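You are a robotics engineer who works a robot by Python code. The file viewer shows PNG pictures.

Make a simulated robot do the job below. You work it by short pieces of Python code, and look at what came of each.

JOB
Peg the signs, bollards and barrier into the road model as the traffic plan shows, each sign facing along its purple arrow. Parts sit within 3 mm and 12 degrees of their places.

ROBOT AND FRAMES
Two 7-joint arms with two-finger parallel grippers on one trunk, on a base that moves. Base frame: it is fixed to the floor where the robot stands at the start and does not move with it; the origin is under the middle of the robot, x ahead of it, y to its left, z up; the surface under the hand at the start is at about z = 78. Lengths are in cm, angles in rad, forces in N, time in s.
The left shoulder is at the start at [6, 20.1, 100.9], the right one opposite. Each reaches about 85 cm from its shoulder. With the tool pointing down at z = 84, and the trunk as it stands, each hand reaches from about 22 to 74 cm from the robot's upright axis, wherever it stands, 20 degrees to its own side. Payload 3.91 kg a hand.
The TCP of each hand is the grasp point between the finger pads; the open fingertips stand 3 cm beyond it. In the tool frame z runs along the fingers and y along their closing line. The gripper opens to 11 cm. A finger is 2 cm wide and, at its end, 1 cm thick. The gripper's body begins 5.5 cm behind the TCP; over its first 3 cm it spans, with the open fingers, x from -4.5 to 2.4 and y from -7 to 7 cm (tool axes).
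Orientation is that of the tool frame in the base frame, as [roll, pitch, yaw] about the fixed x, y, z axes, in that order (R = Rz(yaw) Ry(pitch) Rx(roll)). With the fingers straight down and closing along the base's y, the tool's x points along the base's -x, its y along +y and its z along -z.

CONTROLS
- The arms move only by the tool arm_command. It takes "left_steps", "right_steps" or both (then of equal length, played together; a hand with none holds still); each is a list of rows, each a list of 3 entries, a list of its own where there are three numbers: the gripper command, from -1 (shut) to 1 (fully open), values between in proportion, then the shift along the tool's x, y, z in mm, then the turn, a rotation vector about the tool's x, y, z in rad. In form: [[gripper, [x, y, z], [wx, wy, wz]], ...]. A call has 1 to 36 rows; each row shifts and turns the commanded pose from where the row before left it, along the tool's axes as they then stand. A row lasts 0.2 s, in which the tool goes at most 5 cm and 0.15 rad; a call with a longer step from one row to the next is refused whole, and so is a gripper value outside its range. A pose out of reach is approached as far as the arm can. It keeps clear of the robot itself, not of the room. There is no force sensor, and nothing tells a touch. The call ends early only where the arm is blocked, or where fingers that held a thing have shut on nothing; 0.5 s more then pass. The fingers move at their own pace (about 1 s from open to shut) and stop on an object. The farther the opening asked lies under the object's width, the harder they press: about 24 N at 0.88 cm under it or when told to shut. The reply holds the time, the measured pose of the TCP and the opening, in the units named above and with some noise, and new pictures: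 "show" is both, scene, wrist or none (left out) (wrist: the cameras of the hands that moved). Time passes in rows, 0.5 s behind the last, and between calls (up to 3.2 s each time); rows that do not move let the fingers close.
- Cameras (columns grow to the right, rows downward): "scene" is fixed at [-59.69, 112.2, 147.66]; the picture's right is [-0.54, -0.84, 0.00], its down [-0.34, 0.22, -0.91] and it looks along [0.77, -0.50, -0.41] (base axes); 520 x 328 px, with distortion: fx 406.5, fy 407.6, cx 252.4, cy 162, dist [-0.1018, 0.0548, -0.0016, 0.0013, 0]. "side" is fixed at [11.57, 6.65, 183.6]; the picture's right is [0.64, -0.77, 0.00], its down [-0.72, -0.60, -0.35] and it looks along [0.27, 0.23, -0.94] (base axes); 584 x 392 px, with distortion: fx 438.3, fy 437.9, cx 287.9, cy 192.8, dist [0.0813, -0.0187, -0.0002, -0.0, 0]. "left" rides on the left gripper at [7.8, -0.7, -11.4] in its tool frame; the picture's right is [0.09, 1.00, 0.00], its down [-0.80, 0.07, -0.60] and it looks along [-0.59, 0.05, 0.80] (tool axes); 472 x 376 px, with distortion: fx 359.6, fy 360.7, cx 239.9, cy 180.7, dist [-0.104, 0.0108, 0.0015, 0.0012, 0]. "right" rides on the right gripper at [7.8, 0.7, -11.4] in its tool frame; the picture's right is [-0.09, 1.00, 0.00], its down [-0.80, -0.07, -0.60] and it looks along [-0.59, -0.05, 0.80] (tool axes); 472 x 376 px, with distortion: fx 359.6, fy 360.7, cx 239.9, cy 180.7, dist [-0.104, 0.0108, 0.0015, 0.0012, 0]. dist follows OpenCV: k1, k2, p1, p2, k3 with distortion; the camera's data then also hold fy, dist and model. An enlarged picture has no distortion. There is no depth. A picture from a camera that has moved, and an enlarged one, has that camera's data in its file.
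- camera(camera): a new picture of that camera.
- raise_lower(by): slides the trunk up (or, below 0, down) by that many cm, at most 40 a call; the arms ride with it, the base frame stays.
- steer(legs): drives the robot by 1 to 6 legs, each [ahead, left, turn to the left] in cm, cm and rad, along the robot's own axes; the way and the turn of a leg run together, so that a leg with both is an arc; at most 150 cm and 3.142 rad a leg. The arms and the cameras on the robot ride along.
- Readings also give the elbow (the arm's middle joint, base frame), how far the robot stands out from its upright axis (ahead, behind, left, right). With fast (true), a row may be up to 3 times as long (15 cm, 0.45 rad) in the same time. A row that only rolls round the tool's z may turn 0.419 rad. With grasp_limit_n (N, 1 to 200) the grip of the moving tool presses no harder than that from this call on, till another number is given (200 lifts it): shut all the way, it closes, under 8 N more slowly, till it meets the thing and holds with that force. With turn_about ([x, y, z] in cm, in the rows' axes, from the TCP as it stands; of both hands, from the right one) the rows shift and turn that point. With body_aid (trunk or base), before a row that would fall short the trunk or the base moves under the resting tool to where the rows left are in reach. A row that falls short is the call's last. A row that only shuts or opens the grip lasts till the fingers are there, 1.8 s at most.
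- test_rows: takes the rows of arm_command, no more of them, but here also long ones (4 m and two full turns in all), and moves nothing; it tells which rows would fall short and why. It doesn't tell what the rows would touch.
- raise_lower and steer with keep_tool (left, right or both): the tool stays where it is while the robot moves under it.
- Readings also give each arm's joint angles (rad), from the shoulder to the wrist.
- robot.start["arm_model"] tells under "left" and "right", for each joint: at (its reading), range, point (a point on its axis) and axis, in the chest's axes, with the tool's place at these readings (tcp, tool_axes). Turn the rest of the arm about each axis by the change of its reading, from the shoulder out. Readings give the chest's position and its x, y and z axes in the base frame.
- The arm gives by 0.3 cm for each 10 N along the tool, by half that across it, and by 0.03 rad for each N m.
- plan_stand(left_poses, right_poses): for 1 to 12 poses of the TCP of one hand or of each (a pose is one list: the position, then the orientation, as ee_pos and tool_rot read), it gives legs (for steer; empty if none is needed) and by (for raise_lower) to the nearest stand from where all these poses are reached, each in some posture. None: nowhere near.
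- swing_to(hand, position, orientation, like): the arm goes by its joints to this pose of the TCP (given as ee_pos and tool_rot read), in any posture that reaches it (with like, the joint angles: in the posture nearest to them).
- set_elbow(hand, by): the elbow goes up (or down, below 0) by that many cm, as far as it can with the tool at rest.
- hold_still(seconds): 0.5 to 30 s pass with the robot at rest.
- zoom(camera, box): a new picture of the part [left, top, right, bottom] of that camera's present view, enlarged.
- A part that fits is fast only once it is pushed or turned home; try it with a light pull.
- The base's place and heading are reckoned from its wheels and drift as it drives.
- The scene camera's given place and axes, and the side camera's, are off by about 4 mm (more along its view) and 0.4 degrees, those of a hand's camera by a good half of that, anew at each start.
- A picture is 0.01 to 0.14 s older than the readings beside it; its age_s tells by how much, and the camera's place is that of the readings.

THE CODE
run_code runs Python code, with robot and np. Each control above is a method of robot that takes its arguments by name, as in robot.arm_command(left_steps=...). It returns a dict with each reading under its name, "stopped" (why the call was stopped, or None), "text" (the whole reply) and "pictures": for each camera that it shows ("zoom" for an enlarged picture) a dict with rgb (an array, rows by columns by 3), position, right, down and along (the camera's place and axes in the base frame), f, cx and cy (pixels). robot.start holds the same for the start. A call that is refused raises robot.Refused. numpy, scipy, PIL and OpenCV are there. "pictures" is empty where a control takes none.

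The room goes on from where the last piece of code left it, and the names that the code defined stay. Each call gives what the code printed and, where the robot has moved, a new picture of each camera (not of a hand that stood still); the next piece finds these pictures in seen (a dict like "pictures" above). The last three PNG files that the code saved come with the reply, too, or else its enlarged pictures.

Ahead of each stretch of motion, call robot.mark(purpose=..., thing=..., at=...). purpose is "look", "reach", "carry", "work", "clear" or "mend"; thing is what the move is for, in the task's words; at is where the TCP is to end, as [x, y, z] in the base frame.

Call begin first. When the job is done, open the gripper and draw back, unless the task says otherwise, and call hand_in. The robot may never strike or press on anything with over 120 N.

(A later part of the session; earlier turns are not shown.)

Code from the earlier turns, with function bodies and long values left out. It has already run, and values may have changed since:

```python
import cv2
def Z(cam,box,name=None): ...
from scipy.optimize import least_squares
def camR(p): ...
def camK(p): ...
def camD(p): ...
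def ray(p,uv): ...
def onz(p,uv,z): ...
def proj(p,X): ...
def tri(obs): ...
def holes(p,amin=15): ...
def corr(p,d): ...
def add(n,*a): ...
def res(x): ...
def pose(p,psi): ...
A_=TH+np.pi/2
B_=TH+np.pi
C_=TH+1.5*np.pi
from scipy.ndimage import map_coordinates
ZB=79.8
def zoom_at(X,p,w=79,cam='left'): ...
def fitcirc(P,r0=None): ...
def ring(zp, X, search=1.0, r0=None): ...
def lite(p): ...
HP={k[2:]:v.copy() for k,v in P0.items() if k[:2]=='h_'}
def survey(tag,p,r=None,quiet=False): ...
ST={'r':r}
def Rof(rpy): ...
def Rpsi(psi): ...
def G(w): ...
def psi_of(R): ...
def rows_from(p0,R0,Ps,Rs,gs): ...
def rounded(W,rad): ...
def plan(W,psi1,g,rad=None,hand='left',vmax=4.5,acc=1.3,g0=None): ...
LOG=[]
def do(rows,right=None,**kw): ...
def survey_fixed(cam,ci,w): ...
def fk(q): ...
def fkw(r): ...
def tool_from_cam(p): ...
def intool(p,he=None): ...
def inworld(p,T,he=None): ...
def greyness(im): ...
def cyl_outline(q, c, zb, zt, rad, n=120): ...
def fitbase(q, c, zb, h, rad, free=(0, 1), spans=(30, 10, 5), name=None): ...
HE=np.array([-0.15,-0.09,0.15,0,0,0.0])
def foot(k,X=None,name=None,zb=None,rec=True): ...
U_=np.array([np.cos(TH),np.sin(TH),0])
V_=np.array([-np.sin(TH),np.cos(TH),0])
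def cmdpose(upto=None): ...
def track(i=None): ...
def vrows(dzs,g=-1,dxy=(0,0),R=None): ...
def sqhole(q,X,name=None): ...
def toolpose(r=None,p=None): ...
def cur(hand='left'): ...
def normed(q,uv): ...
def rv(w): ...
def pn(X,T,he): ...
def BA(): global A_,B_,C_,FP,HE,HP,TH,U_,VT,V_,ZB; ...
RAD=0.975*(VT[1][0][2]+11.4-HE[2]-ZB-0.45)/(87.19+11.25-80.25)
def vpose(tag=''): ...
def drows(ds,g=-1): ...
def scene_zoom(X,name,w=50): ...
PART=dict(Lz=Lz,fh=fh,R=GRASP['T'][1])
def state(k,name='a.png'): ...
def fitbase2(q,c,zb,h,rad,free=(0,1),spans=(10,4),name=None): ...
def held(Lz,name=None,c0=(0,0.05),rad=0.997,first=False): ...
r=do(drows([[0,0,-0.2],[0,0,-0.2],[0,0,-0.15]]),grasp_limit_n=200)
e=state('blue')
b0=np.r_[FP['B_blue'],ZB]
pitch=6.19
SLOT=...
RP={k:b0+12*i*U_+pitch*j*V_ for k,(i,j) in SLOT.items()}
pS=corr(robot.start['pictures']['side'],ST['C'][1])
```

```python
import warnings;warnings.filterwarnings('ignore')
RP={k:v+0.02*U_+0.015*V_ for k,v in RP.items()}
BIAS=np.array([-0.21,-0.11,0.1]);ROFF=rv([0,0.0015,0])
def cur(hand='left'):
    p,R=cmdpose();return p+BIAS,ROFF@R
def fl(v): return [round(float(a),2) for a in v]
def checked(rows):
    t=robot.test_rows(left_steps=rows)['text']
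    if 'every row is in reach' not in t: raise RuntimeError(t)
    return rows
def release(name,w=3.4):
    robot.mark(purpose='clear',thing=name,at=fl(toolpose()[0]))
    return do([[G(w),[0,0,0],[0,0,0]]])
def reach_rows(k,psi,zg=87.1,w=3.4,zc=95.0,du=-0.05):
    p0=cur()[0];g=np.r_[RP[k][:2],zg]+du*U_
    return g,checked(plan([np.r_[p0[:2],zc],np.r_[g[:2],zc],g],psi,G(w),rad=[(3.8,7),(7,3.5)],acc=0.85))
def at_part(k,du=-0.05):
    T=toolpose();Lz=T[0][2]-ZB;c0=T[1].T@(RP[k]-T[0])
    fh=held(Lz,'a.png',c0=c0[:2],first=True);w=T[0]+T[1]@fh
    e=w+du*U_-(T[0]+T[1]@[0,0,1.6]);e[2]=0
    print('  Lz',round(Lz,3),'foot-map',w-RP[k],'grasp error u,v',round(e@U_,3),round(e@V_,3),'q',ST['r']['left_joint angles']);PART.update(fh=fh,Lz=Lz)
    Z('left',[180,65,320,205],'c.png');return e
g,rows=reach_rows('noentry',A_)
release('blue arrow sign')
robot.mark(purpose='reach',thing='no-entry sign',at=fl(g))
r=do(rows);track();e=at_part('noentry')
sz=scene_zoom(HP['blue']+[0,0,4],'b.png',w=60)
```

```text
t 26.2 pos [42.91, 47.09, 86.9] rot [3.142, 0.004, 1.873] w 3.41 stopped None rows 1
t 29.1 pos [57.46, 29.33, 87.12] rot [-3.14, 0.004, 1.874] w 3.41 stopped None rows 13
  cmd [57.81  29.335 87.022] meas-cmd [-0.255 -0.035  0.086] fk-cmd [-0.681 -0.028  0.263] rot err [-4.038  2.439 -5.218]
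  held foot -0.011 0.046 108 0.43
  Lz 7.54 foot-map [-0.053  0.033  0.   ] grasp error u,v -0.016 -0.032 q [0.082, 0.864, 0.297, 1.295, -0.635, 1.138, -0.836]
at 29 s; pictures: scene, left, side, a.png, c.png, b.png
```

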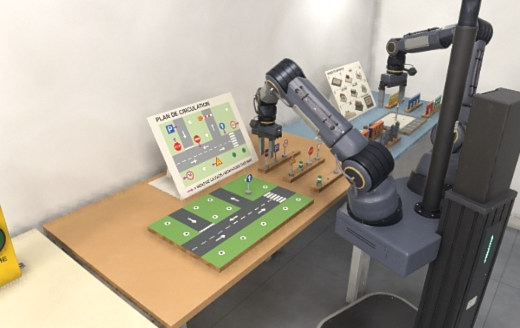

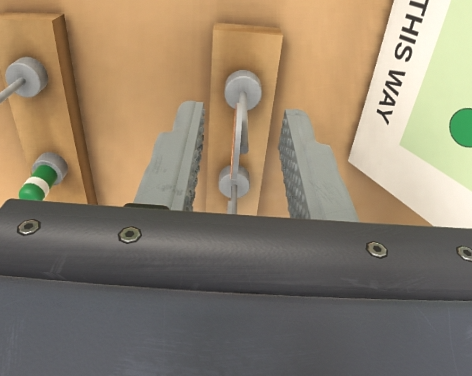

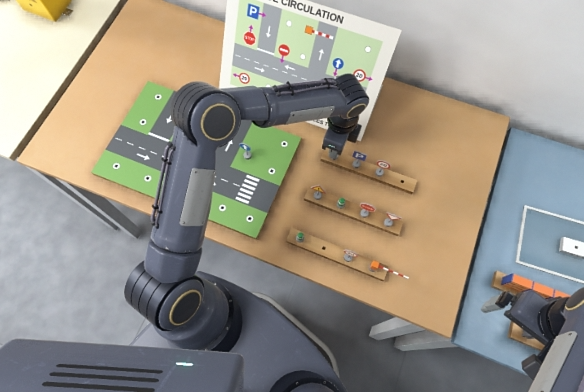

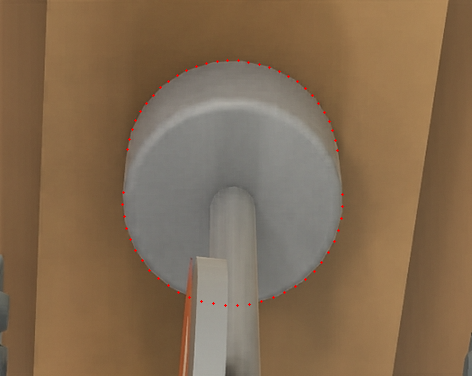

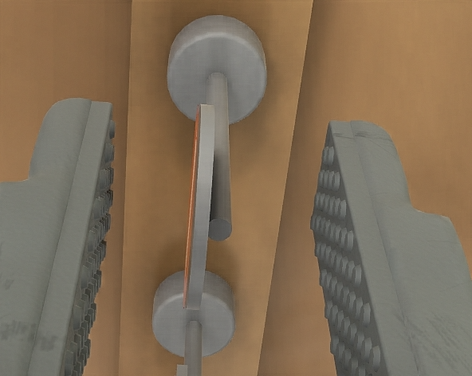

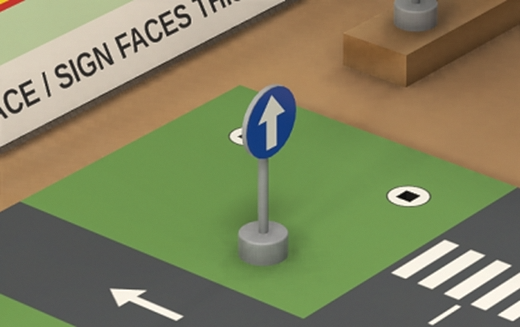

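```python
FILLED={'blue'};RADS=[]
def footrad():
    Lz=PART['Lz'];T=(np.array([0,0,Lz]),Rpsi(0.0));X=np.array([PART['fh'][0],-PART['fh'][1],0.6])
    q=inworld(zoom_at(X,inworld(ST['p'],T)),T);x,n,sd=fitbase2(q,X,0,0.92,RAD,free=(0,1,4),spans=(5,3));return x[4]
def grip(e=None):
    RADS.append(footrad());print('  foot radii',np.round(RADS,4))
    rows=[[-1,[0,0,0],[0,0,0]]]
    if e is not None and np.linalg.norm(e)>0.09: rows=drows([e])+rows
    r=do(rows);T=toolpose();PART.update(Lz=T[0][2]-ZB,R=T[1]);print('  Lz',PART['Lz'])
    PART['fh']=held(PART['Lz'],'c.png',c0=PART['fh'][:2],first=True);return r
def vpose(tag=''):
    T0=toolpose();V=survey(tag,inworld(ST['p'],T0),ST['r'],quiet=True);V['log']=len(LOG)-1
    for k in list(V['obs']):
        if k in FILLED or k==tag or abs(V['obs'][k]['rad']-0.855)>0.02: del V['obs'][k]
    ob=[(HP[k],o['n'],0.00015 if o['cnt']>80 else 0.0006) for k,o in V['obs'].items()];info=[(k,o['cnt']) for k,o in V['obs'].items()]
    if tag in HP and T0[0][2]-PART['Lz']-ZB>0.9:
        zp=zoom_at(HP[tag],inworld(ST['p'],T0));h=ring(inworld(zp,T0),HP[tag],search=0.2,r0=0.857)
        if h and h['n']>=24 and h['sd']<0.009: ob.append((HP[tag],(h['uv']-[zp['cx'],zp['cy']])/zp['f'],0.0003));info.append((tag,h['n']))
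    if not ob: print('  no holes seen');return T0[0]+ST.get('vd',0),T0[1]
    X=np.array([o[0] for o in ob]);N=np.array([o[1] for o in ob]);sg=np.array([[o[2]] for o in ob])
    f=lambda d:np.r_[((pn(X,(T0[0]+d[:3],rv(d[3:])@T0[1]),HE)-N)/sg).ravel(),d/[.1,.1,.05,.0008,.0008,.0008]]
    s=least_squares(f,np.zeros(6),x_scale='jac');d=s.x;ST['vd']=d[:3];ST['vcost']=s.cost
    print('  vpose',info,'d',d[:3],1000*d[3:],'cost %.1f'%s.cost)
    return T0[0]+d[:3],rv(d[3:])@T0[1]
def carry(k,name,psi,zc=98.0,above=1.55,rad=((6,8),(8,6)),via=None):
    p0=cur()[0];g=HP[k]+[0,0,above]-Rpsi(psi)@PART['fh']
    W=[np.r_[p0[:2],zc]]+([np.r_[via,zc]] if via is not None else [])+[np.r_[g[:2],zc],g]
    rad=list(rad) if via is None else [rad[0],(12,12),rad[1]]
    rows=checked(plan(W,psi,-1,rad=rad,acc=0.7))
    robot.mark(purpose='carry',thing=name,at=fl(g-[0,0,above]))
    r=do(rows);track();print('  q',r['left_joint angles'],'chest',r['chest axes'][2]);return state(k)
r=grip(e)
assert 0.35<r['left_gripper_width']<0.7
e=carry('noentry','no-entry sign',A_)
sz=scene_zoom(HP['noentry']+[0,0,1],'b.png',w=24)
```

```text
foot radii [0.993]
t 30.1 pos [57.43, 29.33, 87.09] rot [-3.14, 0.002, 1.883] w 0.5 stopped None rows 1
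  Lz 7.51181212624418
  held foot -0.031 0.066 92 0.47
t 34.4 pos [36.08, 63.38, 88.44] rot [3.14, 0.0, 1.883] w 0.5 stopped None rows 19
  cmd [36.444 63.523 88.498] meas-cmd [-0.357 -0.152 -0.056] fk-cmd [-0.761 -0.058  0.116] rot err [ 0.511 -0.468  3.2  ]
  q [0.852, 0.363, 0.155, 1.646, -0.396, 0.935, -1.77] chest [0.0014, 0.0005, 1.0]
  vpose [('barrier', 90), ('e3', 90), ('warn', 90), ('noentry', 29)] d [0.006 0.042 0.015] [-0.354 -0.202 -0.797] cost 1.6
  held foot -0.038 0.061 81 0.52
  to hole [ 0.127  0.004 -1.378] (u,v) 0.123 -0.034 axis lean [2.717 2.808] yaw err 2.4
at 34 s; pictures: scene, left, side, c.png, a.png, b.png
```

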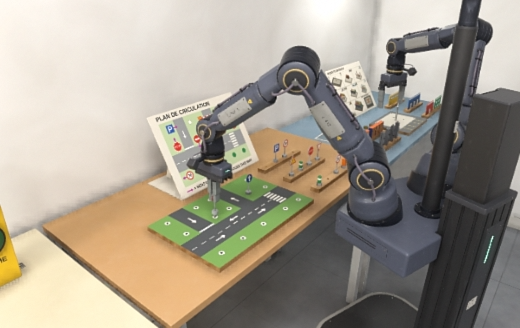

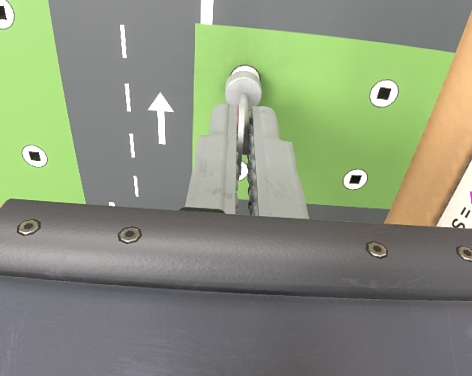

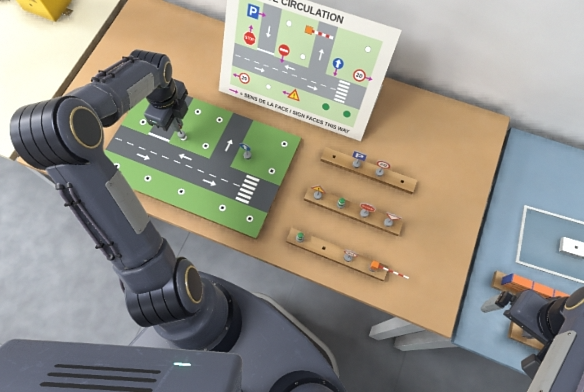

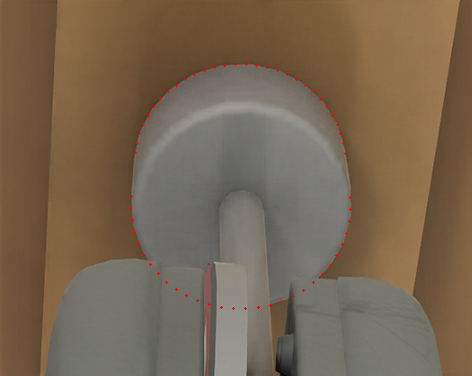

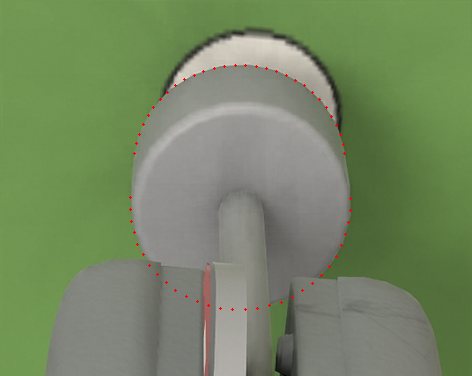

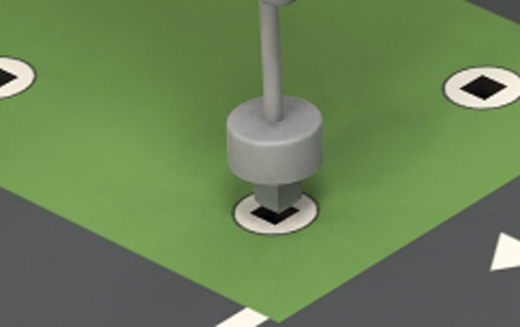

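```python
def lat(e): return max(abs(e@U_),abs(e@V_))
def insert(k,name,e):
    for it in range(3):
        if lat(e)<(0.035 if it==0 else 0.05): break
        assert lat(e)<0.5 and ST['heldn']>35
        gn=0.9 if it==0 else 0.7
        do(drows([[e[0]*gn,e[1]*gn,min(0,e[2]+1.22)]]));e=state(k)
    assert lat(e)<0.06
    robot.mark(purpose='work',thing=name,at=fl(ST['T'][0]+e))
    dz=e[2]+0.68
    r=do(drows([[e[0]*.7,e[1]*.7,dz*.2],[0,0,dz*.4],[0,0,dz*.4]]));e=state(k);print('  chest',r['chest axes'][2])
    if e[2]<-0.86 or lat(e)>0.1:
        print('NOT ENTERED');scene_zoom(HP[k]+[0,0,1],'b.png',w=24);return False,e
    r=do(drows([[0,0,e[2]*.55],[0,0,e[2]*.45],[0,0,-0.25]]));e=state(k);print('  chest',r['chest axes'][2]);track()
    scene_zoom(HP[k]+[0,0,1.5],'b.png',w=28)
    ok=abs(e[2])<0.12
    if ok: FILLED.add(k)
    return ok,e
ok,e=insert('noentry','no-entry sign',e);print(ok)
```

```text
t 34.8 pos [36.29, 63.41, 88.36] rot [3.14, 0.0, 1.883] w 0.5 stopped None rows 1
  vpose [('barrier', 90), ('e3', 90), ('warn', 90), ('noentry', 29)] d [-0.027  0.021 -0.031] [-0.556  0.229 -0.781] cost 3.1
  held foot -0.038 0.061 83 0.49
  to hole [-0.025  0.02  -1.262] (u,v) -0.018 0.027 axis lean [2.439 2.779] yaw err 2.7
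t 35.6 pos [36.25, 63.43, 87.77] rot [3.14, 0.002, 1.883] w 0.5 stopped None rows 3
  vpose [('barrier', 90), ('e3', 90), ('warn', 90)] d [-0.034  0.046 -0.018] [-0.085 -0.578 -0.06 ] cost 0.8
  held foot -0.033 0.061 72 0.6
  to hole [ 0.024 -0.054 -0.689] (u,v) 0.006 -0.059 axis lean [3.167 0.68 ] yaw err 3.1
  chest [0.0015, 0.0005, 1.0]
t 36.4 pos [36.2, 63.51, 87.12] rot [3.139, -0.002, 1.883] w 0.5 stopped None rows 3
  vpose [('barrier', 90), ('e3', 90), ('warn', 90)] d [-0.012 -0.004 -0.002] [-0.042 -0.205 -0.028] cost 0.1
  held foot -0.039 0.057 85 0.4
  to hole [-0.017 -0.037 -0.055] (u,v) -0.027 -0.03 axis lean [3.535 4.829] yaw err 3.4
  chest [0.0012, 0.0002, 1.0]
  cmd [36.543 63.542 86.819] meas-cmd [-0.298 -0.098  0.317] fk-cmd [-0.698  0.01   0.495] rot err [ 2.216 -1.289  3.463]
True
at 36 s; pictures: scene, left, side, a.png, b.png
```

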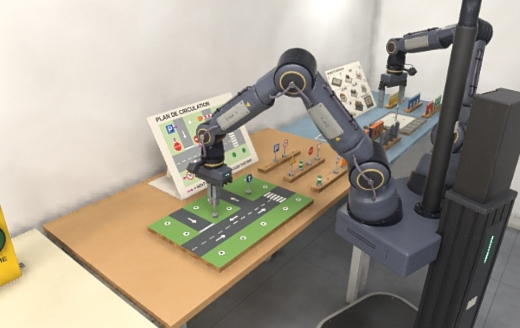

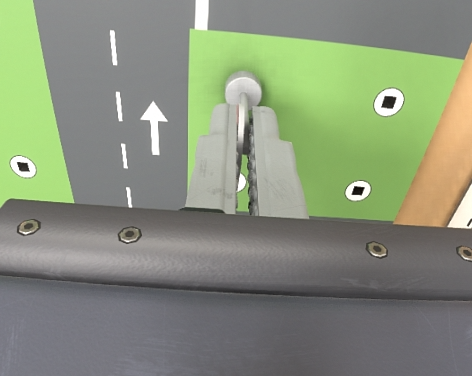

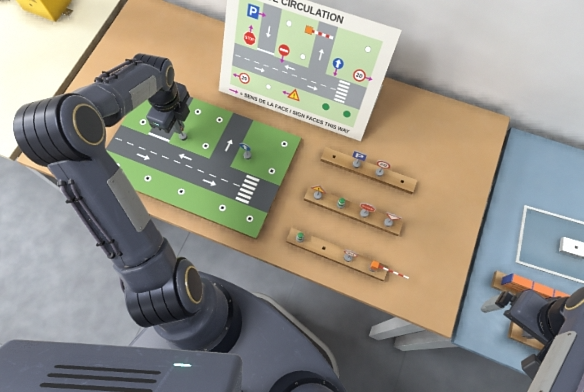

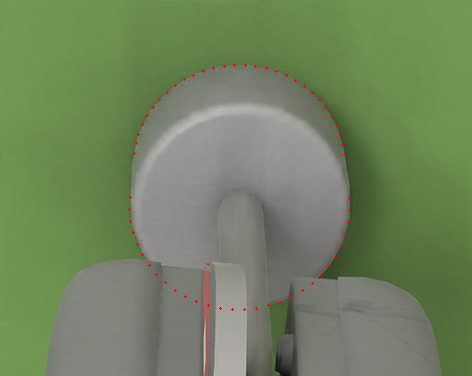

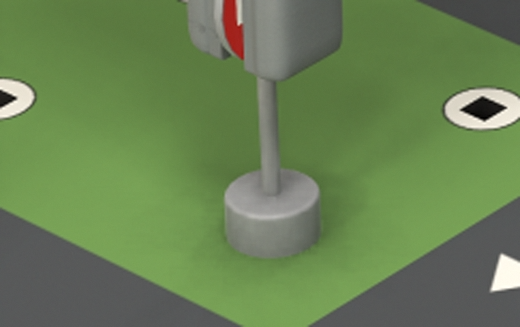

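```python
BIAS=np.array([-0.24,-0.09,0.05])
g,rows=reach_rows('stop',A_)
release('no-entry sign')
robot.mark(purpose='reach',thing='STOP sign',at=fl(g))
r=do(rows);track();e=at_part('stop')
sz=scene_zoom((HP['noentry']+HP['blue'])/2+[0,0,4],'b.png',w=90)
```

```text
t 37.4 pos [36.16, 63.41, 86.86] rot [3.139, 0.0, 1.883] w 3.37 stopped None rows 1
t 42.4 pos [49.96, 13.62, 87.15] rot [3.139, 0.0, 1.883] w 3.37 stopped None rows 20
  cmd [50.15  13.883 87.07 ] meas-cmd [-0.227 -0.252  0.098] fk-cmd [-0.675 -0.163  0.214] rot err [ 1.495 -1.331  3.188]
  held foot 0.084 -0.046 108 0.38
  Lz 7.601 foot-map [-0.082 -0.099 -0.   ] grasp error u,v -0.077 0.087 q [-0.176, 0.89, 0.374, 1.494, -0.703, 1.079, -0.389]
at 42 s; pictures: scene, left, side, a.png, c.png, b.png
```

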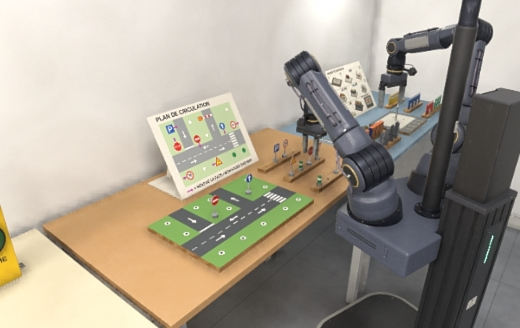

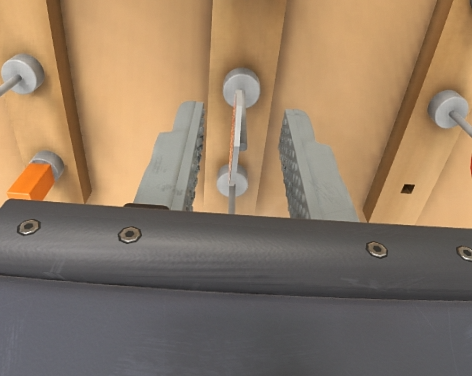

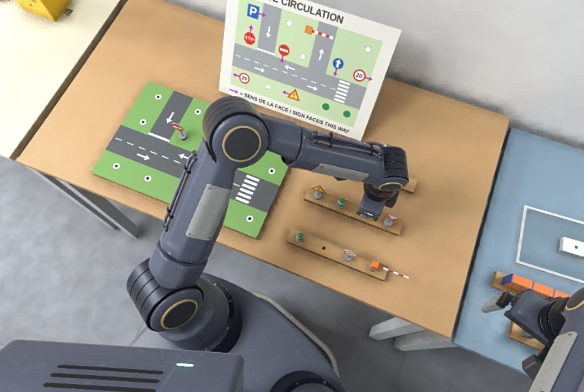

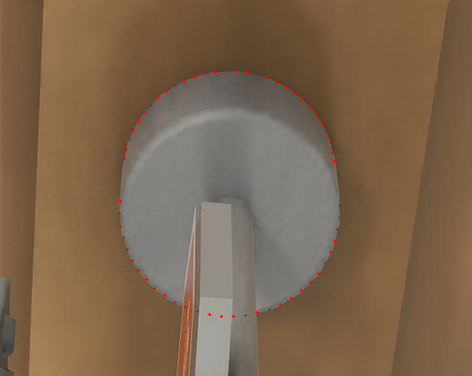

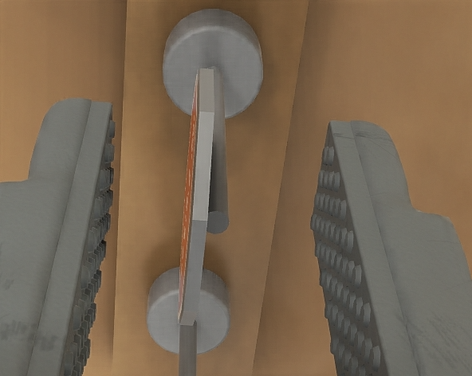

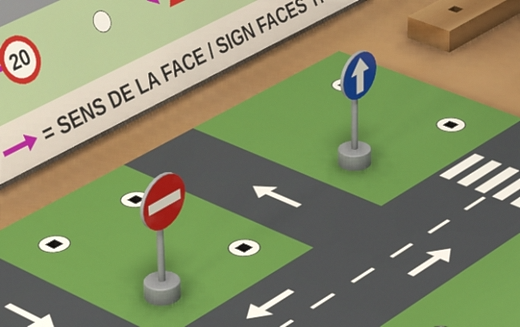

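```python
def grip(e=None):
    rad=footrad();RADS.append(rad);print('  foot radii',np.round(RADS,4))
    L0=PART['Lz'];Lr=L0+(0.9955/rad-1)*(L0+11)
    rows=[[-1,[0,0,0],[0,0,0]]]
    if e is not None and (abs(e@U_)>0.07 or abs(e@V_)>0.2): rows=drows([e])+rows
    r=do(rows);T=toolpose();PART.update(Lz=0.35*(T[0][2]-ZB)+0.25*L0+0.4*Lr,R=T[1]);print('  Lz',PART['Lz'],T[0][2]-ZB,L0,Lr)
    PART['fh']=held(PART['Lz'],'c.png',c0=PART['fh'][:2],first=True);return r
r=grip(e)
assert 0.35<r['left_gripper_width']<0.7
e=carry('stop','STOP sign',C_,zc=98.5)
sz=scene_zoom(HP['stop']+[0,0,1],'b.png',w=24)
```

```text
foot radii [0.993 1.   ]
t 43.3 pos [49.91, 13.83, 87.09] rot [3.139, -0.002, 1.883] w 0.46 stopped None rows 2
  Lz 7.555803055102703 7.574867582446842 7.600558363495551 7.51114952593105
  held foot -0.062 0.078 93 0.42
t 50.8 pos [32.65, 74.9, 88.68] rot [-3.14, 0.0, -1.263] w 0.46 stopped None rows 32
  cmd [33.007 74.896 88.598] meas-cmd [-0.354 -0.023  0.036] fk-cmd [-0.776 -0.009  0.256] rot err [ 1.004 -0.013 -1.221]
  q [0.733, 0.496, -0.342, 1.332, -0.024, 1.035, 0.876] chest [0.0014, 0.0007, 1.0]
  vpose [('20L', 65), ('P', 90)] d [-0.028 -0.066  0.   ] [ 0.001 -0.109  0.425] cost 0.5
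  held foot -0.058 0.073 84 0.48
  to hole [ 0.122 -0.009 -1.511] (u,v) 0.113 -0.046 axis lean [4.521 3.821] yaw err -0.8
at 51 s; pictures: scene, left, side, c.png, a.png, b.png
```

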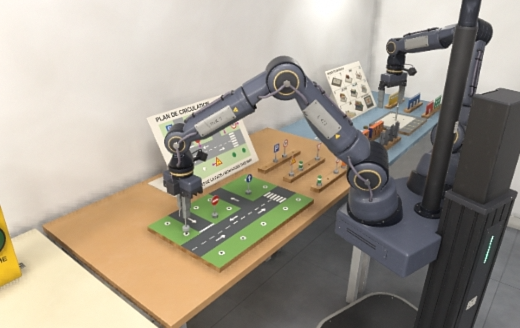

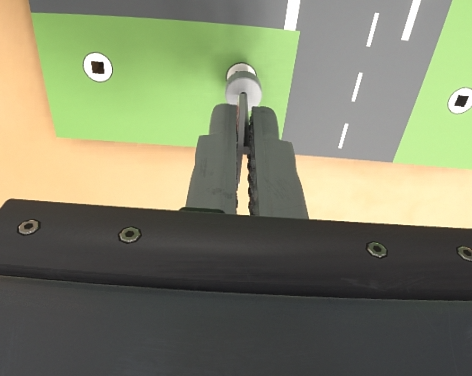

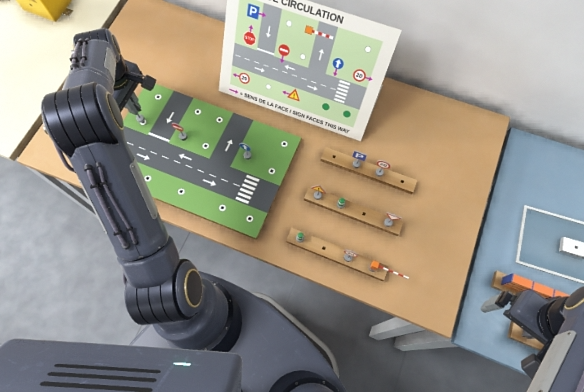

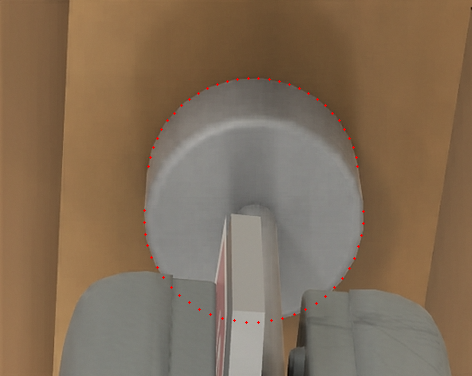

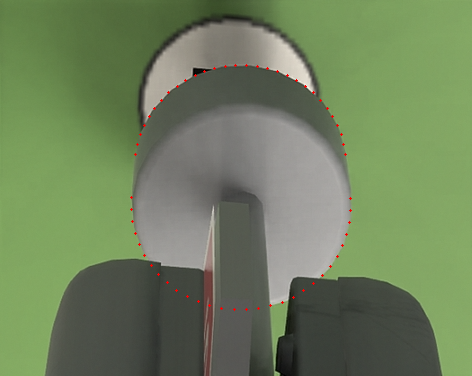

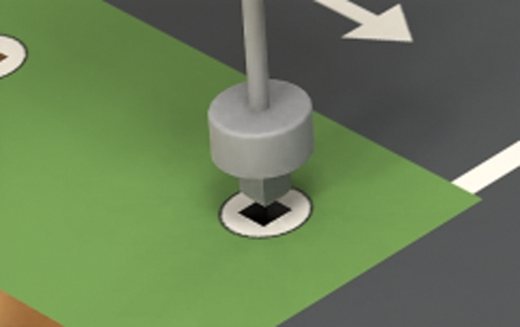

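```python
ok,e=insert('stop','STOP sign',e);print(ok)
```

```text
t 51.3 pos [32.76, 74.7, 88.51] rot [-3.14, 0.0, -1.263] w 0.46 stopped None rows 1
  vpose [('20L', 58), ('P', 90)] d [-0.026 -0.002 -0.046] [ 0.02  -0.053  0.008] cost 0.5
  held foot -0.058 0.072 86 0.5
  to hole [-0.065 -0.01  -1.305] (u,v) -0.065 0.01 axis lean [4.523 3.647] yaw err -0.7
t 51.9 pos [32.72, 74.84, 88.35] rot [-3.14, 0.0, -1.263] w 0.46 stopped None rows 1
  vpose [('20L', 57), ('P', 90)] d [ 0.023 -0.004 -0.034] [ 0.064 -0.221  0.422] cost 0.6
  held foot -0.058 0.072 88 0.52
  to hole [-0.001 -0.04  -1.197] (u,v) -0.013 -0.038 axis lean [4.25  3.398] yaw err -0.6
t 52.7 pos [32.83, 74.74, 87.82] rot [-3.14, 0.002, -1.262] w 0.46 stopped None rows 3
  vpose [('P', 90)] d [-0.077 -0.003 -0.005] [-0.005  0.052  0.012] cost 0.3
  held foot -0.058 0.07 74 0.57
  to hole [ 0.025  0.036 -0.733] (u,v) 0.035 0.027 axis lean [3.298 6.308] yaw err -0.1
  chest [0.0014, 0.0008, 1.0]
t 53.5 pos [32.7, 74.72, 86.98] rot [-3.141, 0.001, -1.264] w 0.46 stopped None rows 3
  vpose [('P', 90)] d [0.018 0.01  0.002] [ 0.006 -0.014  0.002] cost 0.0
  held foot -0.061 0.077 67 0.49
  to hole [0.011 0.006 0.008] (u,v) 0.012 0.002 axis lean [3.93  4.026] yaw err -1.1
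  chest [0.0012, 0.0004, 1.0]
  cmd [33.073 74.852 86.722] meas-cmd [-0.347 -0.075  0.391] fk-cmd [-0.71  -0.033  0.652] rot err [ 1.205  0.484 -1.147]
True
at 54 s; pictures: scene, left, side, a.png, b.png
```

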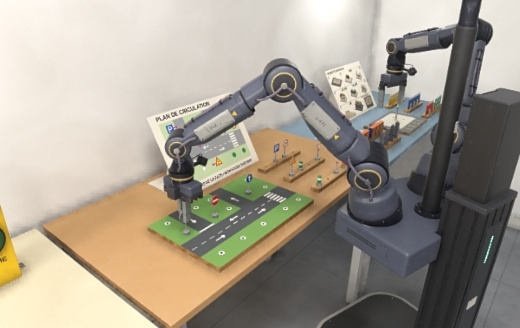

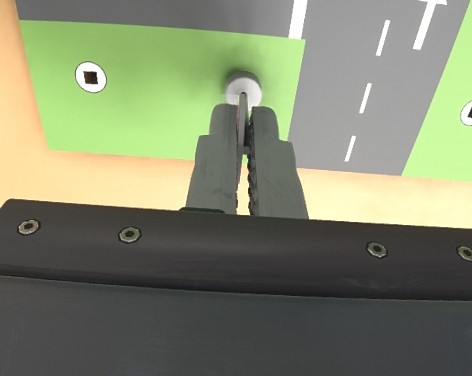

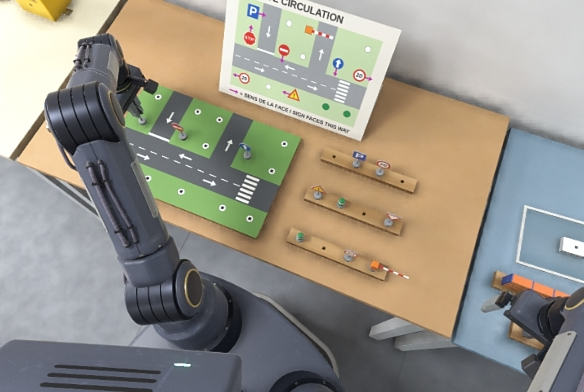

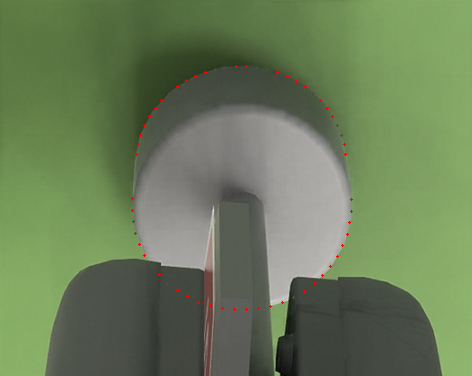

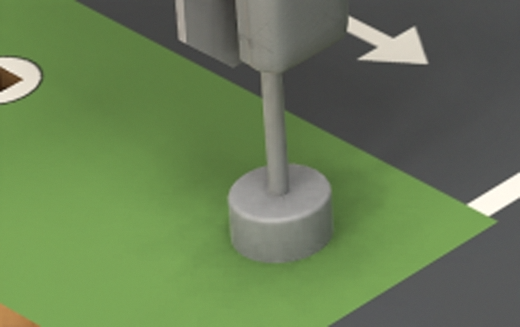

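```python
BIAS=np.array([-0.2,-0.09,0.07])
g,rows=reach_rows('20a',C_)
release('STOP sign')
robot.mark(purpose='reach',thing='20 speed limit sign',at=fl(g))
r=do(rows);track();e=at_part('20a')
sz=scene_zoom((HP['noentry']+HP['stop'])/2+[0,0,4],'b.png',w=90)
```

```text
t 54.5 pos [32.68, 74.84, 86.78] rot [-3.141, 0.001, -1.264] w 3.38 stopped None rows 1
t 60.2 pos [61.17, 17.41, 87.27] rot [-3.141, 0.002, -1.264] w 3.38 stopped None rows 23
  cmd [61.547 17.515 87.073] meas-cmd [-0.358 -0.125  0.187] fk-cmd [-0.794 -0.066  0.279] rot err [ 2.326  1.625 -1.48 ]
  held foot -0.002 -0.105 86 0.46
  Lz 7.692 foot-map [-0.108  0.002  0.   ] grasp error u,v 0.059 0.016 q [-0.337, 1.072, -0.124, 0.99, -0.248, 1.189, 2.255]
at 60 s; pictures: scene, left, side, a.png, c.png, b.png
```

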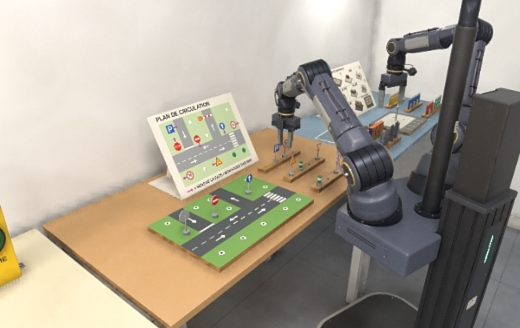

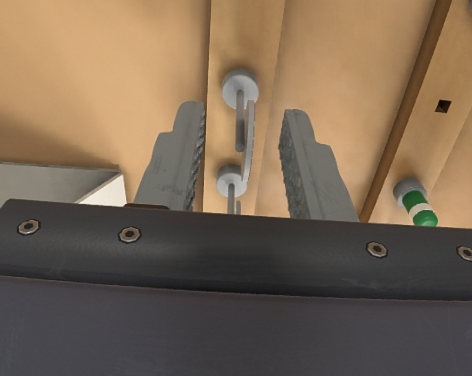

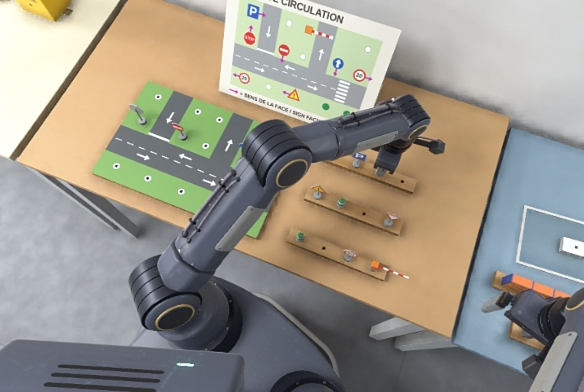

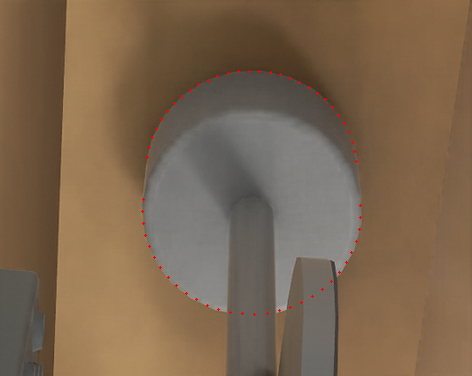

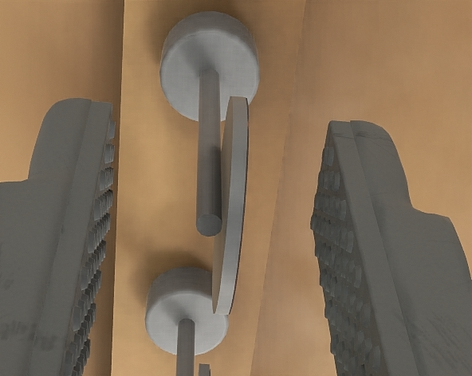

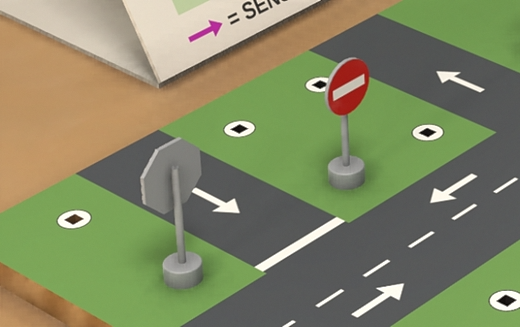

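```python
def carry(k,name,psi,zc=98.0,above=1.55,rad=((6,8),(8,6)),via=None):
    p0=cur()[0];g=HP[k]+[0,0,above]-Rpsi(psi)@PART['fh']
    W=[np.r_[p0[:2],zc]]+([np.r_[via,zc]] if via is not None else [])+[np.r_[g[:2],zc],g]
    rad=list(rad) if via is None else [rad[0],(12,12),rad[1]]
    rows=plan(W[:-1]+[g+[0,0,0.12]],psi,-1,rad=rad,acc=0.7)+[[-1,[0,0,1.2],[0,0,0]]]
    checked(rows)
    robot.mark(purpose='carry',thing=name,at=fl(g-[0,0,above]))
    r=do(rows);track();print('  q',r['left_joint angles'],'chest',r['chest axes'][2]);return state(k)
r=grip(e)
assert 0.35<r['left_gripper_width']<0.7
BIAS=np.array([-0.3,-0.1,0.03])
e=carry('20L','20 speed limit sign',B_,zc=98.5,rad=((5,6),(8,10)))
sz=scene_zoom(HP['20L']+[0,0,1],'b.png',w=28)
```

```text
foot radii [0.993 1.    1.003]
t 61.1 pos [61.19, 17.41, 87.29] rot [-3.141, 0.002, -1.264] w 0.51 stopped None rows 1
  Lz 7.6485041236814935 7.72628092134083 7.692328069546846 7.553059459563729
  held foot 0.053 -0.066 83 0.45
t 67.5 pos [19.39, 70.72, 88.71] rot [3.14, 0.003, -2.837] w 0.51 stopped None rows 26
  cmd [19.661 70.783 88.674] meas-cmd [-0.262 -0.083  0.034] fk-cmd [-0.722 -0.063  0.294] rot err [ 2.494 -2.083 -2.959]
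  q [0.684, 0.25, -0.613, 1.745, 0.054, 0.852, -0.981] chest [0.0011, 0.0005, 1.0]
  vpose [('e1', 90), ('20L', 38)] d [-0.033 -0.083  0.023] [-0.198 -0.028  0.265] cost 0.7
  held foot 0.049 -0.06 91 0.48
  to hole [-0.033  0.038 -1.514] (u,v) -0.02 0.047 axis lean [0.843 2.177] yaw err -2.7
at 67 s; pictures: scene, left, side, c.png, a.png, b.png
```

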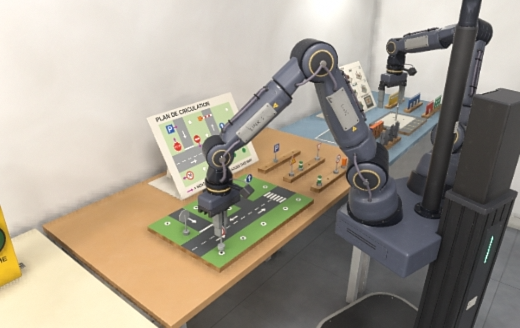

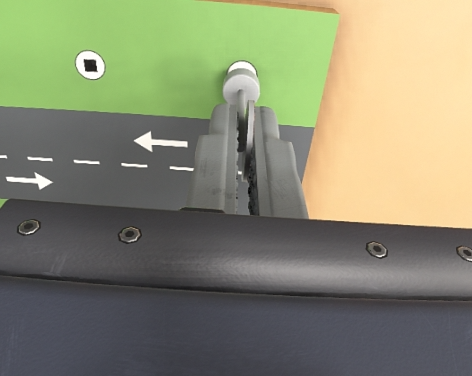

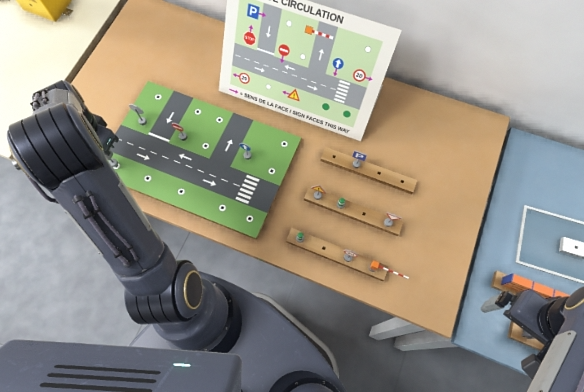

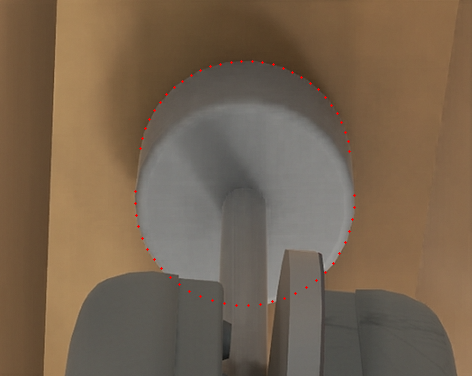

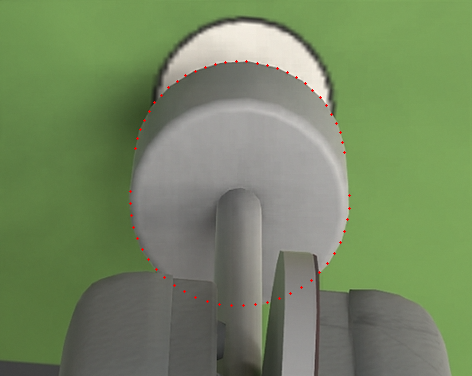

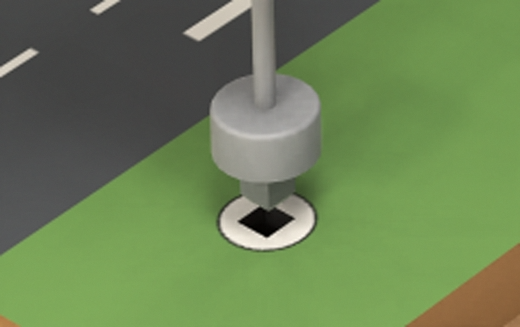

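```python
print(footrad())
ok,e=insert('20L','20 speed limit sign',e);print(ok,footrad())
```

```text
0.9988511209246925
t 67.9 pos [19.35, 70.82, 88.32] rot [3.14, 0.003, -2.837] w 0.51 stopped None rows 1
  vpose [('e1', 90), ('20L', 31)] d [-0.048 -0.033  0.017] [-0.152 -0.015  0.247] cost 0.4
  held foot 0.049 -0.06 91 0.46
  to hole [-0.053 -0.077 -1.195] (u,v) -0.074 -0.057 axis lean [0.09  1.688] yaw err -2.8
t 68.4 pos [19.29, 70.79, 88.49] rot [3.141, 0.003, -2.837] w 0.51 stopped None rows 1
  vpose [('e1', 90)] d [-0.048 -0.06  -0.002] [-0.031  0.028 -0.037] cost 0.3
  held foot 0.049 -0.06 91 0.46
  to hole [ 0.051  0.009 -1.217] (u,v) 0.052 -0.007 axis lean [0.634 1.323] yaw err -3.1
t 68.6 pos [19.29, 70.8, 88.49] rot [3.141, 0.003, -2.837] w 0.51 stopped None rows 1
  vpose [('e1', 90)] d [-0.101 -0.115 -0.004] [-0.056  0.06  -0.076] cost 1.2
  held foot 0.049 -0.06 91 0.48
  to hole [ 0.076 -0.009 -1.26 ] (u,v) 0.07 -0.031 axis lean [0.694 1.635] yaw err -3.1
Traceback (most recent call last):
  File "code40", line 3, in <module>
    ok,e=insert('20L','20 speed limit sign',e);print(ok,footrad())
         ~~~~~~^^^^^^^^^^^^^^^^^^^^^^^^^^^^^^^
  File "code34", line 9, in insert
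    assert lat(e)<0.06
           ^^^^^^^^^^^
AssertionError
at 69 s; pictures: scene, left, side, a.png
```

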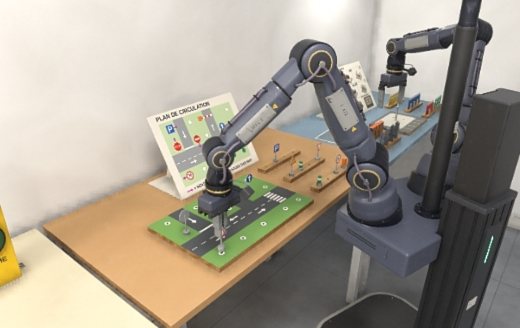

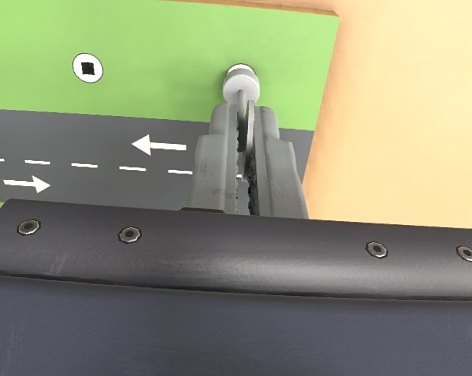

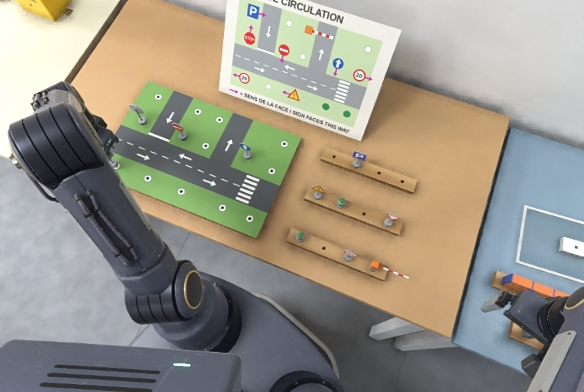

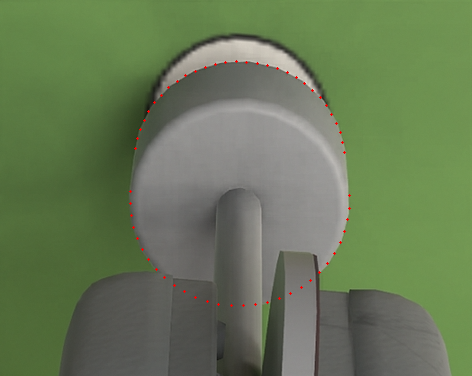

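```python
def arc(q,X,T,fh):
    # dark outline of the partly hidden target ring
    im=cv2.GaussianBlur(q['rgb'].astype(np.float32),(0,0),1.2);z=X[2];c=X[:2].copy()
    bot=T[0]+T[1]@fh;U,_=cyl_outline(q,bot,bot[2],bot[2]+0.92,1.0);poly=U.astype(np.float32)
    d=q['position'][:2]-c;a0=np.arctan2(d[1],d[0])
    for sp in(0.14,0.06):
        pts=[];rs=np.arange(0.88-sp,0.88+sp,0.003)
        for a in a0+np.linspace(-1.7,1.7,80):
            Q=c+rs[:,None]*[np.cos(a),np.sin(a)];uv=proj(q,np.c_[Q,np.full(len(Q),z)])
            if uv.min()<1: continue
            v=map_coordinates(im[...,1],[uv[:,1],uv[:,0]],order=1);j=v.argmin()
            if not(3<j<len(v)-4) or min(v[:j].max(),v[j:].max())-v[j]<15: continue
            if cv2.pointPolygonTest(poly,(float(uv[j,0]),float(uv[j,1])),True)>-4: continue
            pts.append(Q[j])
        if len(pts)<20: return None
        P=np.array(pts);s=least_squares(lambda x:np.linalg.norm(P-x,axis=1)-ARC_R,c,loss='cauchy',f_scale=0.01);c=s.x
    return c,int((np.abs(s.fun)<0.02).sum())
pSC=corr(robot.start['pictures']['scene'],ST['C'][0])
def scene_foot(X,name=None):
    q=corr(zoom_at(X+[0,0,.5],pSC,w=40,cam='scene'),ST['C'][0])
    x,n,sd=fitbase(q,X,X[2],0.97,1.0,spans=(9,4),name=name)
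    return np.array([x[0],x[1],X[2]]),n,sd
Rs=camR(pSC)
def sc2(X,X0):
    d=X0-pSC['position'];d/=np.linalg.norm(d);a=np.cross(d,[0,0,1.]);a/=np.linalg.norm(a);b=np.cross(a,d);return np.array([a@(X-X0),b@(X-X0)])
for k in('blue','noentry','stop'):
    X,n,sd=scene_foot(HP[k]);print(k,sc2(X,HP[k]),n,sd)
ARC_R=0.885
T=ST['T'];q=inworld(zoom_at(HP['e1'],inworld(ST['p'],T)),T)
print('arc test',arc(q,HP['e1'],T,PART['fh'])[0]-ring(q,HP['e1'])['c'],(q['position']-HP['e1'])[:2])
q=inworld(zoom_at(HP['20L'],inworld(ST['p'],T)),T);a=arc(q,HP['20L'],T,PART['fh']);print(a[0]-HP['20L'][:2],a[1])
bot=T[0]+T[1]@PART['fh'];X,n,sd=scene_foot(bot,'b.png');print(sc2(X,bot),n,sd)
for i in range(len(LOG)-4,len(LOG)): track(i)
```

```text
blue [0. 0.] 0 nan
noentry [-0.398 -0.048] 2 0.0
stop [ 0.037 -0.03 ] 112 0.31
arc test [-0.011  0.007] [-9.773  5.627]
[-0.009  0.022] 58
[ 0.039 -0.034] 79 0.3
  cmd [19.661 70.783 88.674] meas-cmd [-0.241 -0.062  0.105] fk-cmd [-0.722 -0.063  0.294] rot err [ 2.44  -2.032 -3.103]
  cmd [19.632 70.817 88.38 ] meas-cmd [-0.162 -0.022  0.061] fk-cmd [-0.637 -0.02   0.236] rot err [ 1.915 -1.312 -3.173]
  cmd [19.595 70.763 88.38 ] meas-cmd [-0.257 -0.05   0.067] fk-cmd [-0.752 -0.07   0.221] rot err [ 1.383 -1.893 -3.064]
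  cmd [19.631 70.77  88.38 ] meas-cmd [-0.271  0.015  0.1  ] fk-cmd [-0.761  0.01   0.262] rot err [ 1.811 -2.022 -3.053]
at 69 s; pictures: b.png
```

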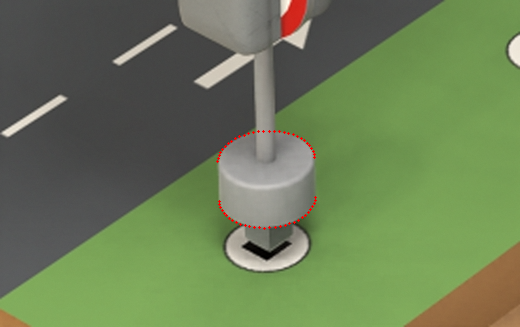

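```python
ARC_R=0.897
def vpose(tag=''):
    T0=toolpose();V=survey(tag,inworld(ST['p'],T0),ST['r'],quiet=True);V['log']=len(LOG)-1
    for k in list(V['obs']):
        if k in FILLED or k==tag or abs(V['obs'][k]['rad']-0.855)>0.02: del V['obs'][k]
    ob=[(HP[k],o['n'],0.00015 if o['cnt']>80 else 0.0006) for k,o in V['obs'].items()];info=[(k,o['cnt']) for k,o in V['obs'].items()]
    def solve():
        if not ob: return np.r_[ST.get('vd',np.zeros(3)),0,0,0],0
        X=np.array([o[0] for o in ob]);N=np.array([o[1] for o in ob]);sg=np.array([[o[2]] for o in ob])
        f=lambda d:np.r_[((pn(X,(T0[0]+d[:3],rv(d[3:])@T0[1]),HE)-N)/sg).ravel(),d/[.1,.1,.04,.0008,.0008,.0008]]
        s=least_squares(f,np.zeros(6),x_scale='jac');return s.x,s.cost
    d,cost=solve()
    if tag in HP and T0[0][2]-PART['Lz']-ZB>0.5:
        T=(T0[0]+d[:3],rv(d[3:])@T0[1]);zp=zoom_at(HP[tag],inworld(ST['p'],T));q=inworld(zp,T);a=arc(q,HP[tag],T,PART['fh'])
        if a and a[1]>=22:
            ob.append((HP[tag],(proj(q,[*a[0],ZB])-[zp['cx'],zp['cy']])/zp['f'],0.0004));info.append((tag,a[1]));d,cost=solve()
    ST['vd']=d[:3];ST['nob']=len(ob)
    print('  vpose',info,'d',d[:3],1000*d[3:],'cost %.1f'%cost)
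    return T0[0]+d[:3],rv(d[3:])@T0[1]
def enter(k,name,e,gn=0.6):
    robot.mark(purpose='work',thing=name,at=fl(ST['T'][0]+e))
    dz=e[2]+0.68
    r=do(drows([[e[0]*gn,e[1]*gn,dz*.2],[0,0,dz*.4],[0,0,dz*.4]]));e=state(k);print('  chest',r['chest axes'][2])
    if e[2]<-0.86 or lat(e)>0.11:
        print('NOT ENTERED');scene_zoom(HP[k]+[0,0,1],'b.png',w=24);return False,e
    r=do(drows([[0,0,e[2]*.55],[0,0,e[2]*.45],[0,0,-0.25]]));e=state(k);print('  chest',r['chest axes'][2]);track()
    scene_zoom(HP[k]+[0,0,1.5],'b.png',w=28)
    ok=abs(e[2])<0.13
    if ok: FILLED.add(k)
    return ok,e
def insert(k,name,e):
    for it in range(2):
        if lat(e)<(0.04 if it==0 else 0.06): break
        assert lat(e)<0.5 and ST['heldn']>35 and ST['nob']>0
        dz=min(0,e[2]+1.22);gn=0.7
        do(drows([[e[0]*gn,e[1]*gn,dz*.6],[0,0,dz*.4]]));e=state(k)
    assert lat(e)<0.065
    return enter(k,name,e)
ok,e=enter('20L','20 speed limit sign',np.array([0.076,-0.005,-1.26]),gn=0.25);print(ok,footrad())
```

```text
t 69.7 pos [19.26, 70.65, 87.97] rot [3.14, 0.005, -2.837] w 0.51 stopped None rows 3
  vpose [('e1', 90), ('20L', 47)] d [-0.09  -0.091 -0.028] [-0.132  0.022  0.409] cost 1.5
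  held foot 0.049 -0.059 84 0.52
  to hole [-0.011  0.023 -0.748] (u,v) -0.004 0.025 axis lean [2.097 2.88 ] yaw err -2.5
  chest [0.0011, 0.0005, 1.0]
t 70.5 pos [19.39, 70.73, 87.18] rot [3.141, 0.005, -2.837] w 0.51 stopped None rows 3
  vpose [('e1', 90)] d [-0.054 -0.055 -0.002] [-0.02   0.028 -0.039] cost 0.3
  held foot 0.048 -0.065 89 0.49
  to hole [-0.04  -0.011  0.022] (u,v) -0.042 0.002 axis lean [1.82  1.835] yaw err -3.4
  chest [0.0009, 0.0001, 1.0]
  cmd [19.652 70.768 86.802] meas-cmd [-0.235 -0.04   0.394] fk-cmd [-0.712 -0.03   0.549] rot err [ 1.976 -3.115 -3.364]
True 1.0002732151398515
at 71 s; pictures: scene, left, side, a.png, b.png
```

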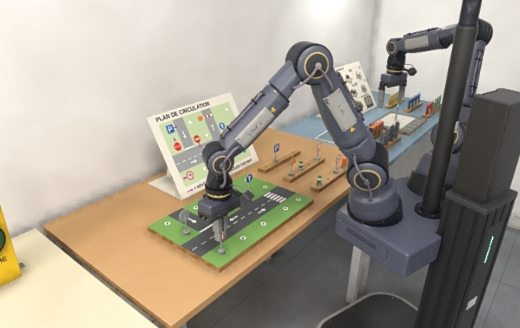

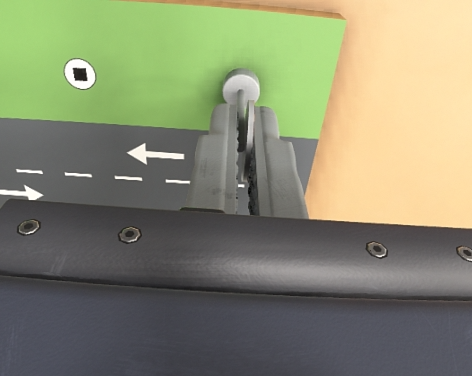

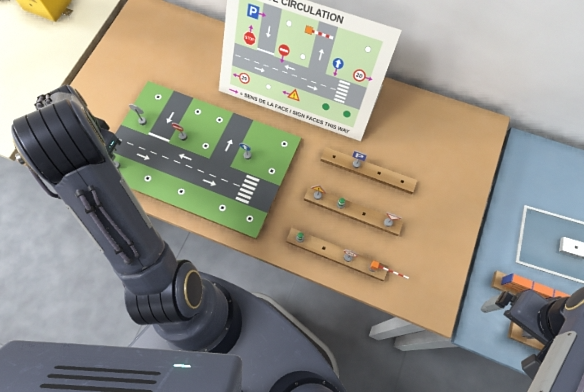

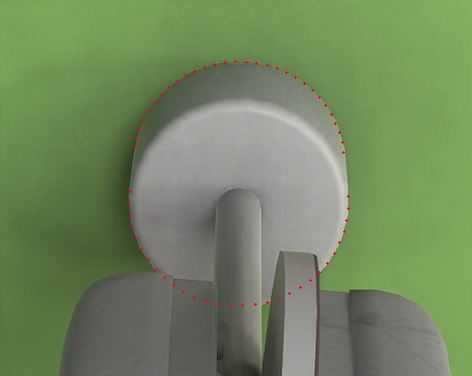

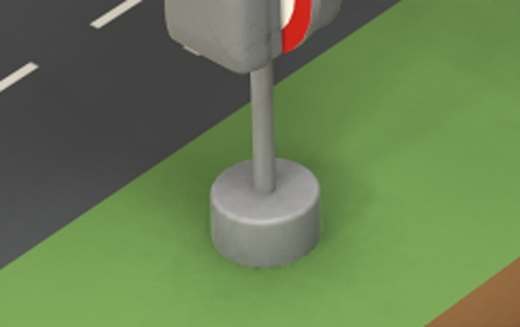

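```python
BIAS=np.array([-0.22,-0.08,0.1])
g,rows=reach_rows('warn',C_,zc=95.5)
release('20 speed limit sign')
robot.mark(purpose='reach',thing='warning sign',at=fl(g))
r=do(rows);track();e=at_part('warn')
sz=scene_zoom((HP['noentry']+HP['stop']+HP['20L'])/3+[0,0,4],'b.png',w=120)
```

```text
t 71.3 pos [19.4, 70.85, 86.91] rot [3.14, 0.001, -2.837] w 3.37 stopped None rows 1
t 75.8 pos [46.24, 25.72, 87.09] rot [-3.139, -0.001, -1.263] w 3.37 stopped None rows 20
  cmd [46.383 25.672 87.04 ] meas-cmd [-0.145 -0.008  0.064] fk-cmd [-0.593  0.012  0.233] rot err [ 1.237 -0.656 -1.198]
  held foot -0.015 0.078 91 0.39
  Lz 7.536 foot-map [-0.035  0.056 -0.   ] grasp error u,v -0.114 0.018 q [-0.257, 0.627, -0.077, 1.777, -0.405, 0.848, 2.356]
at 76 s; pictures: scene, left, side, a.png, c.png, b.png
```

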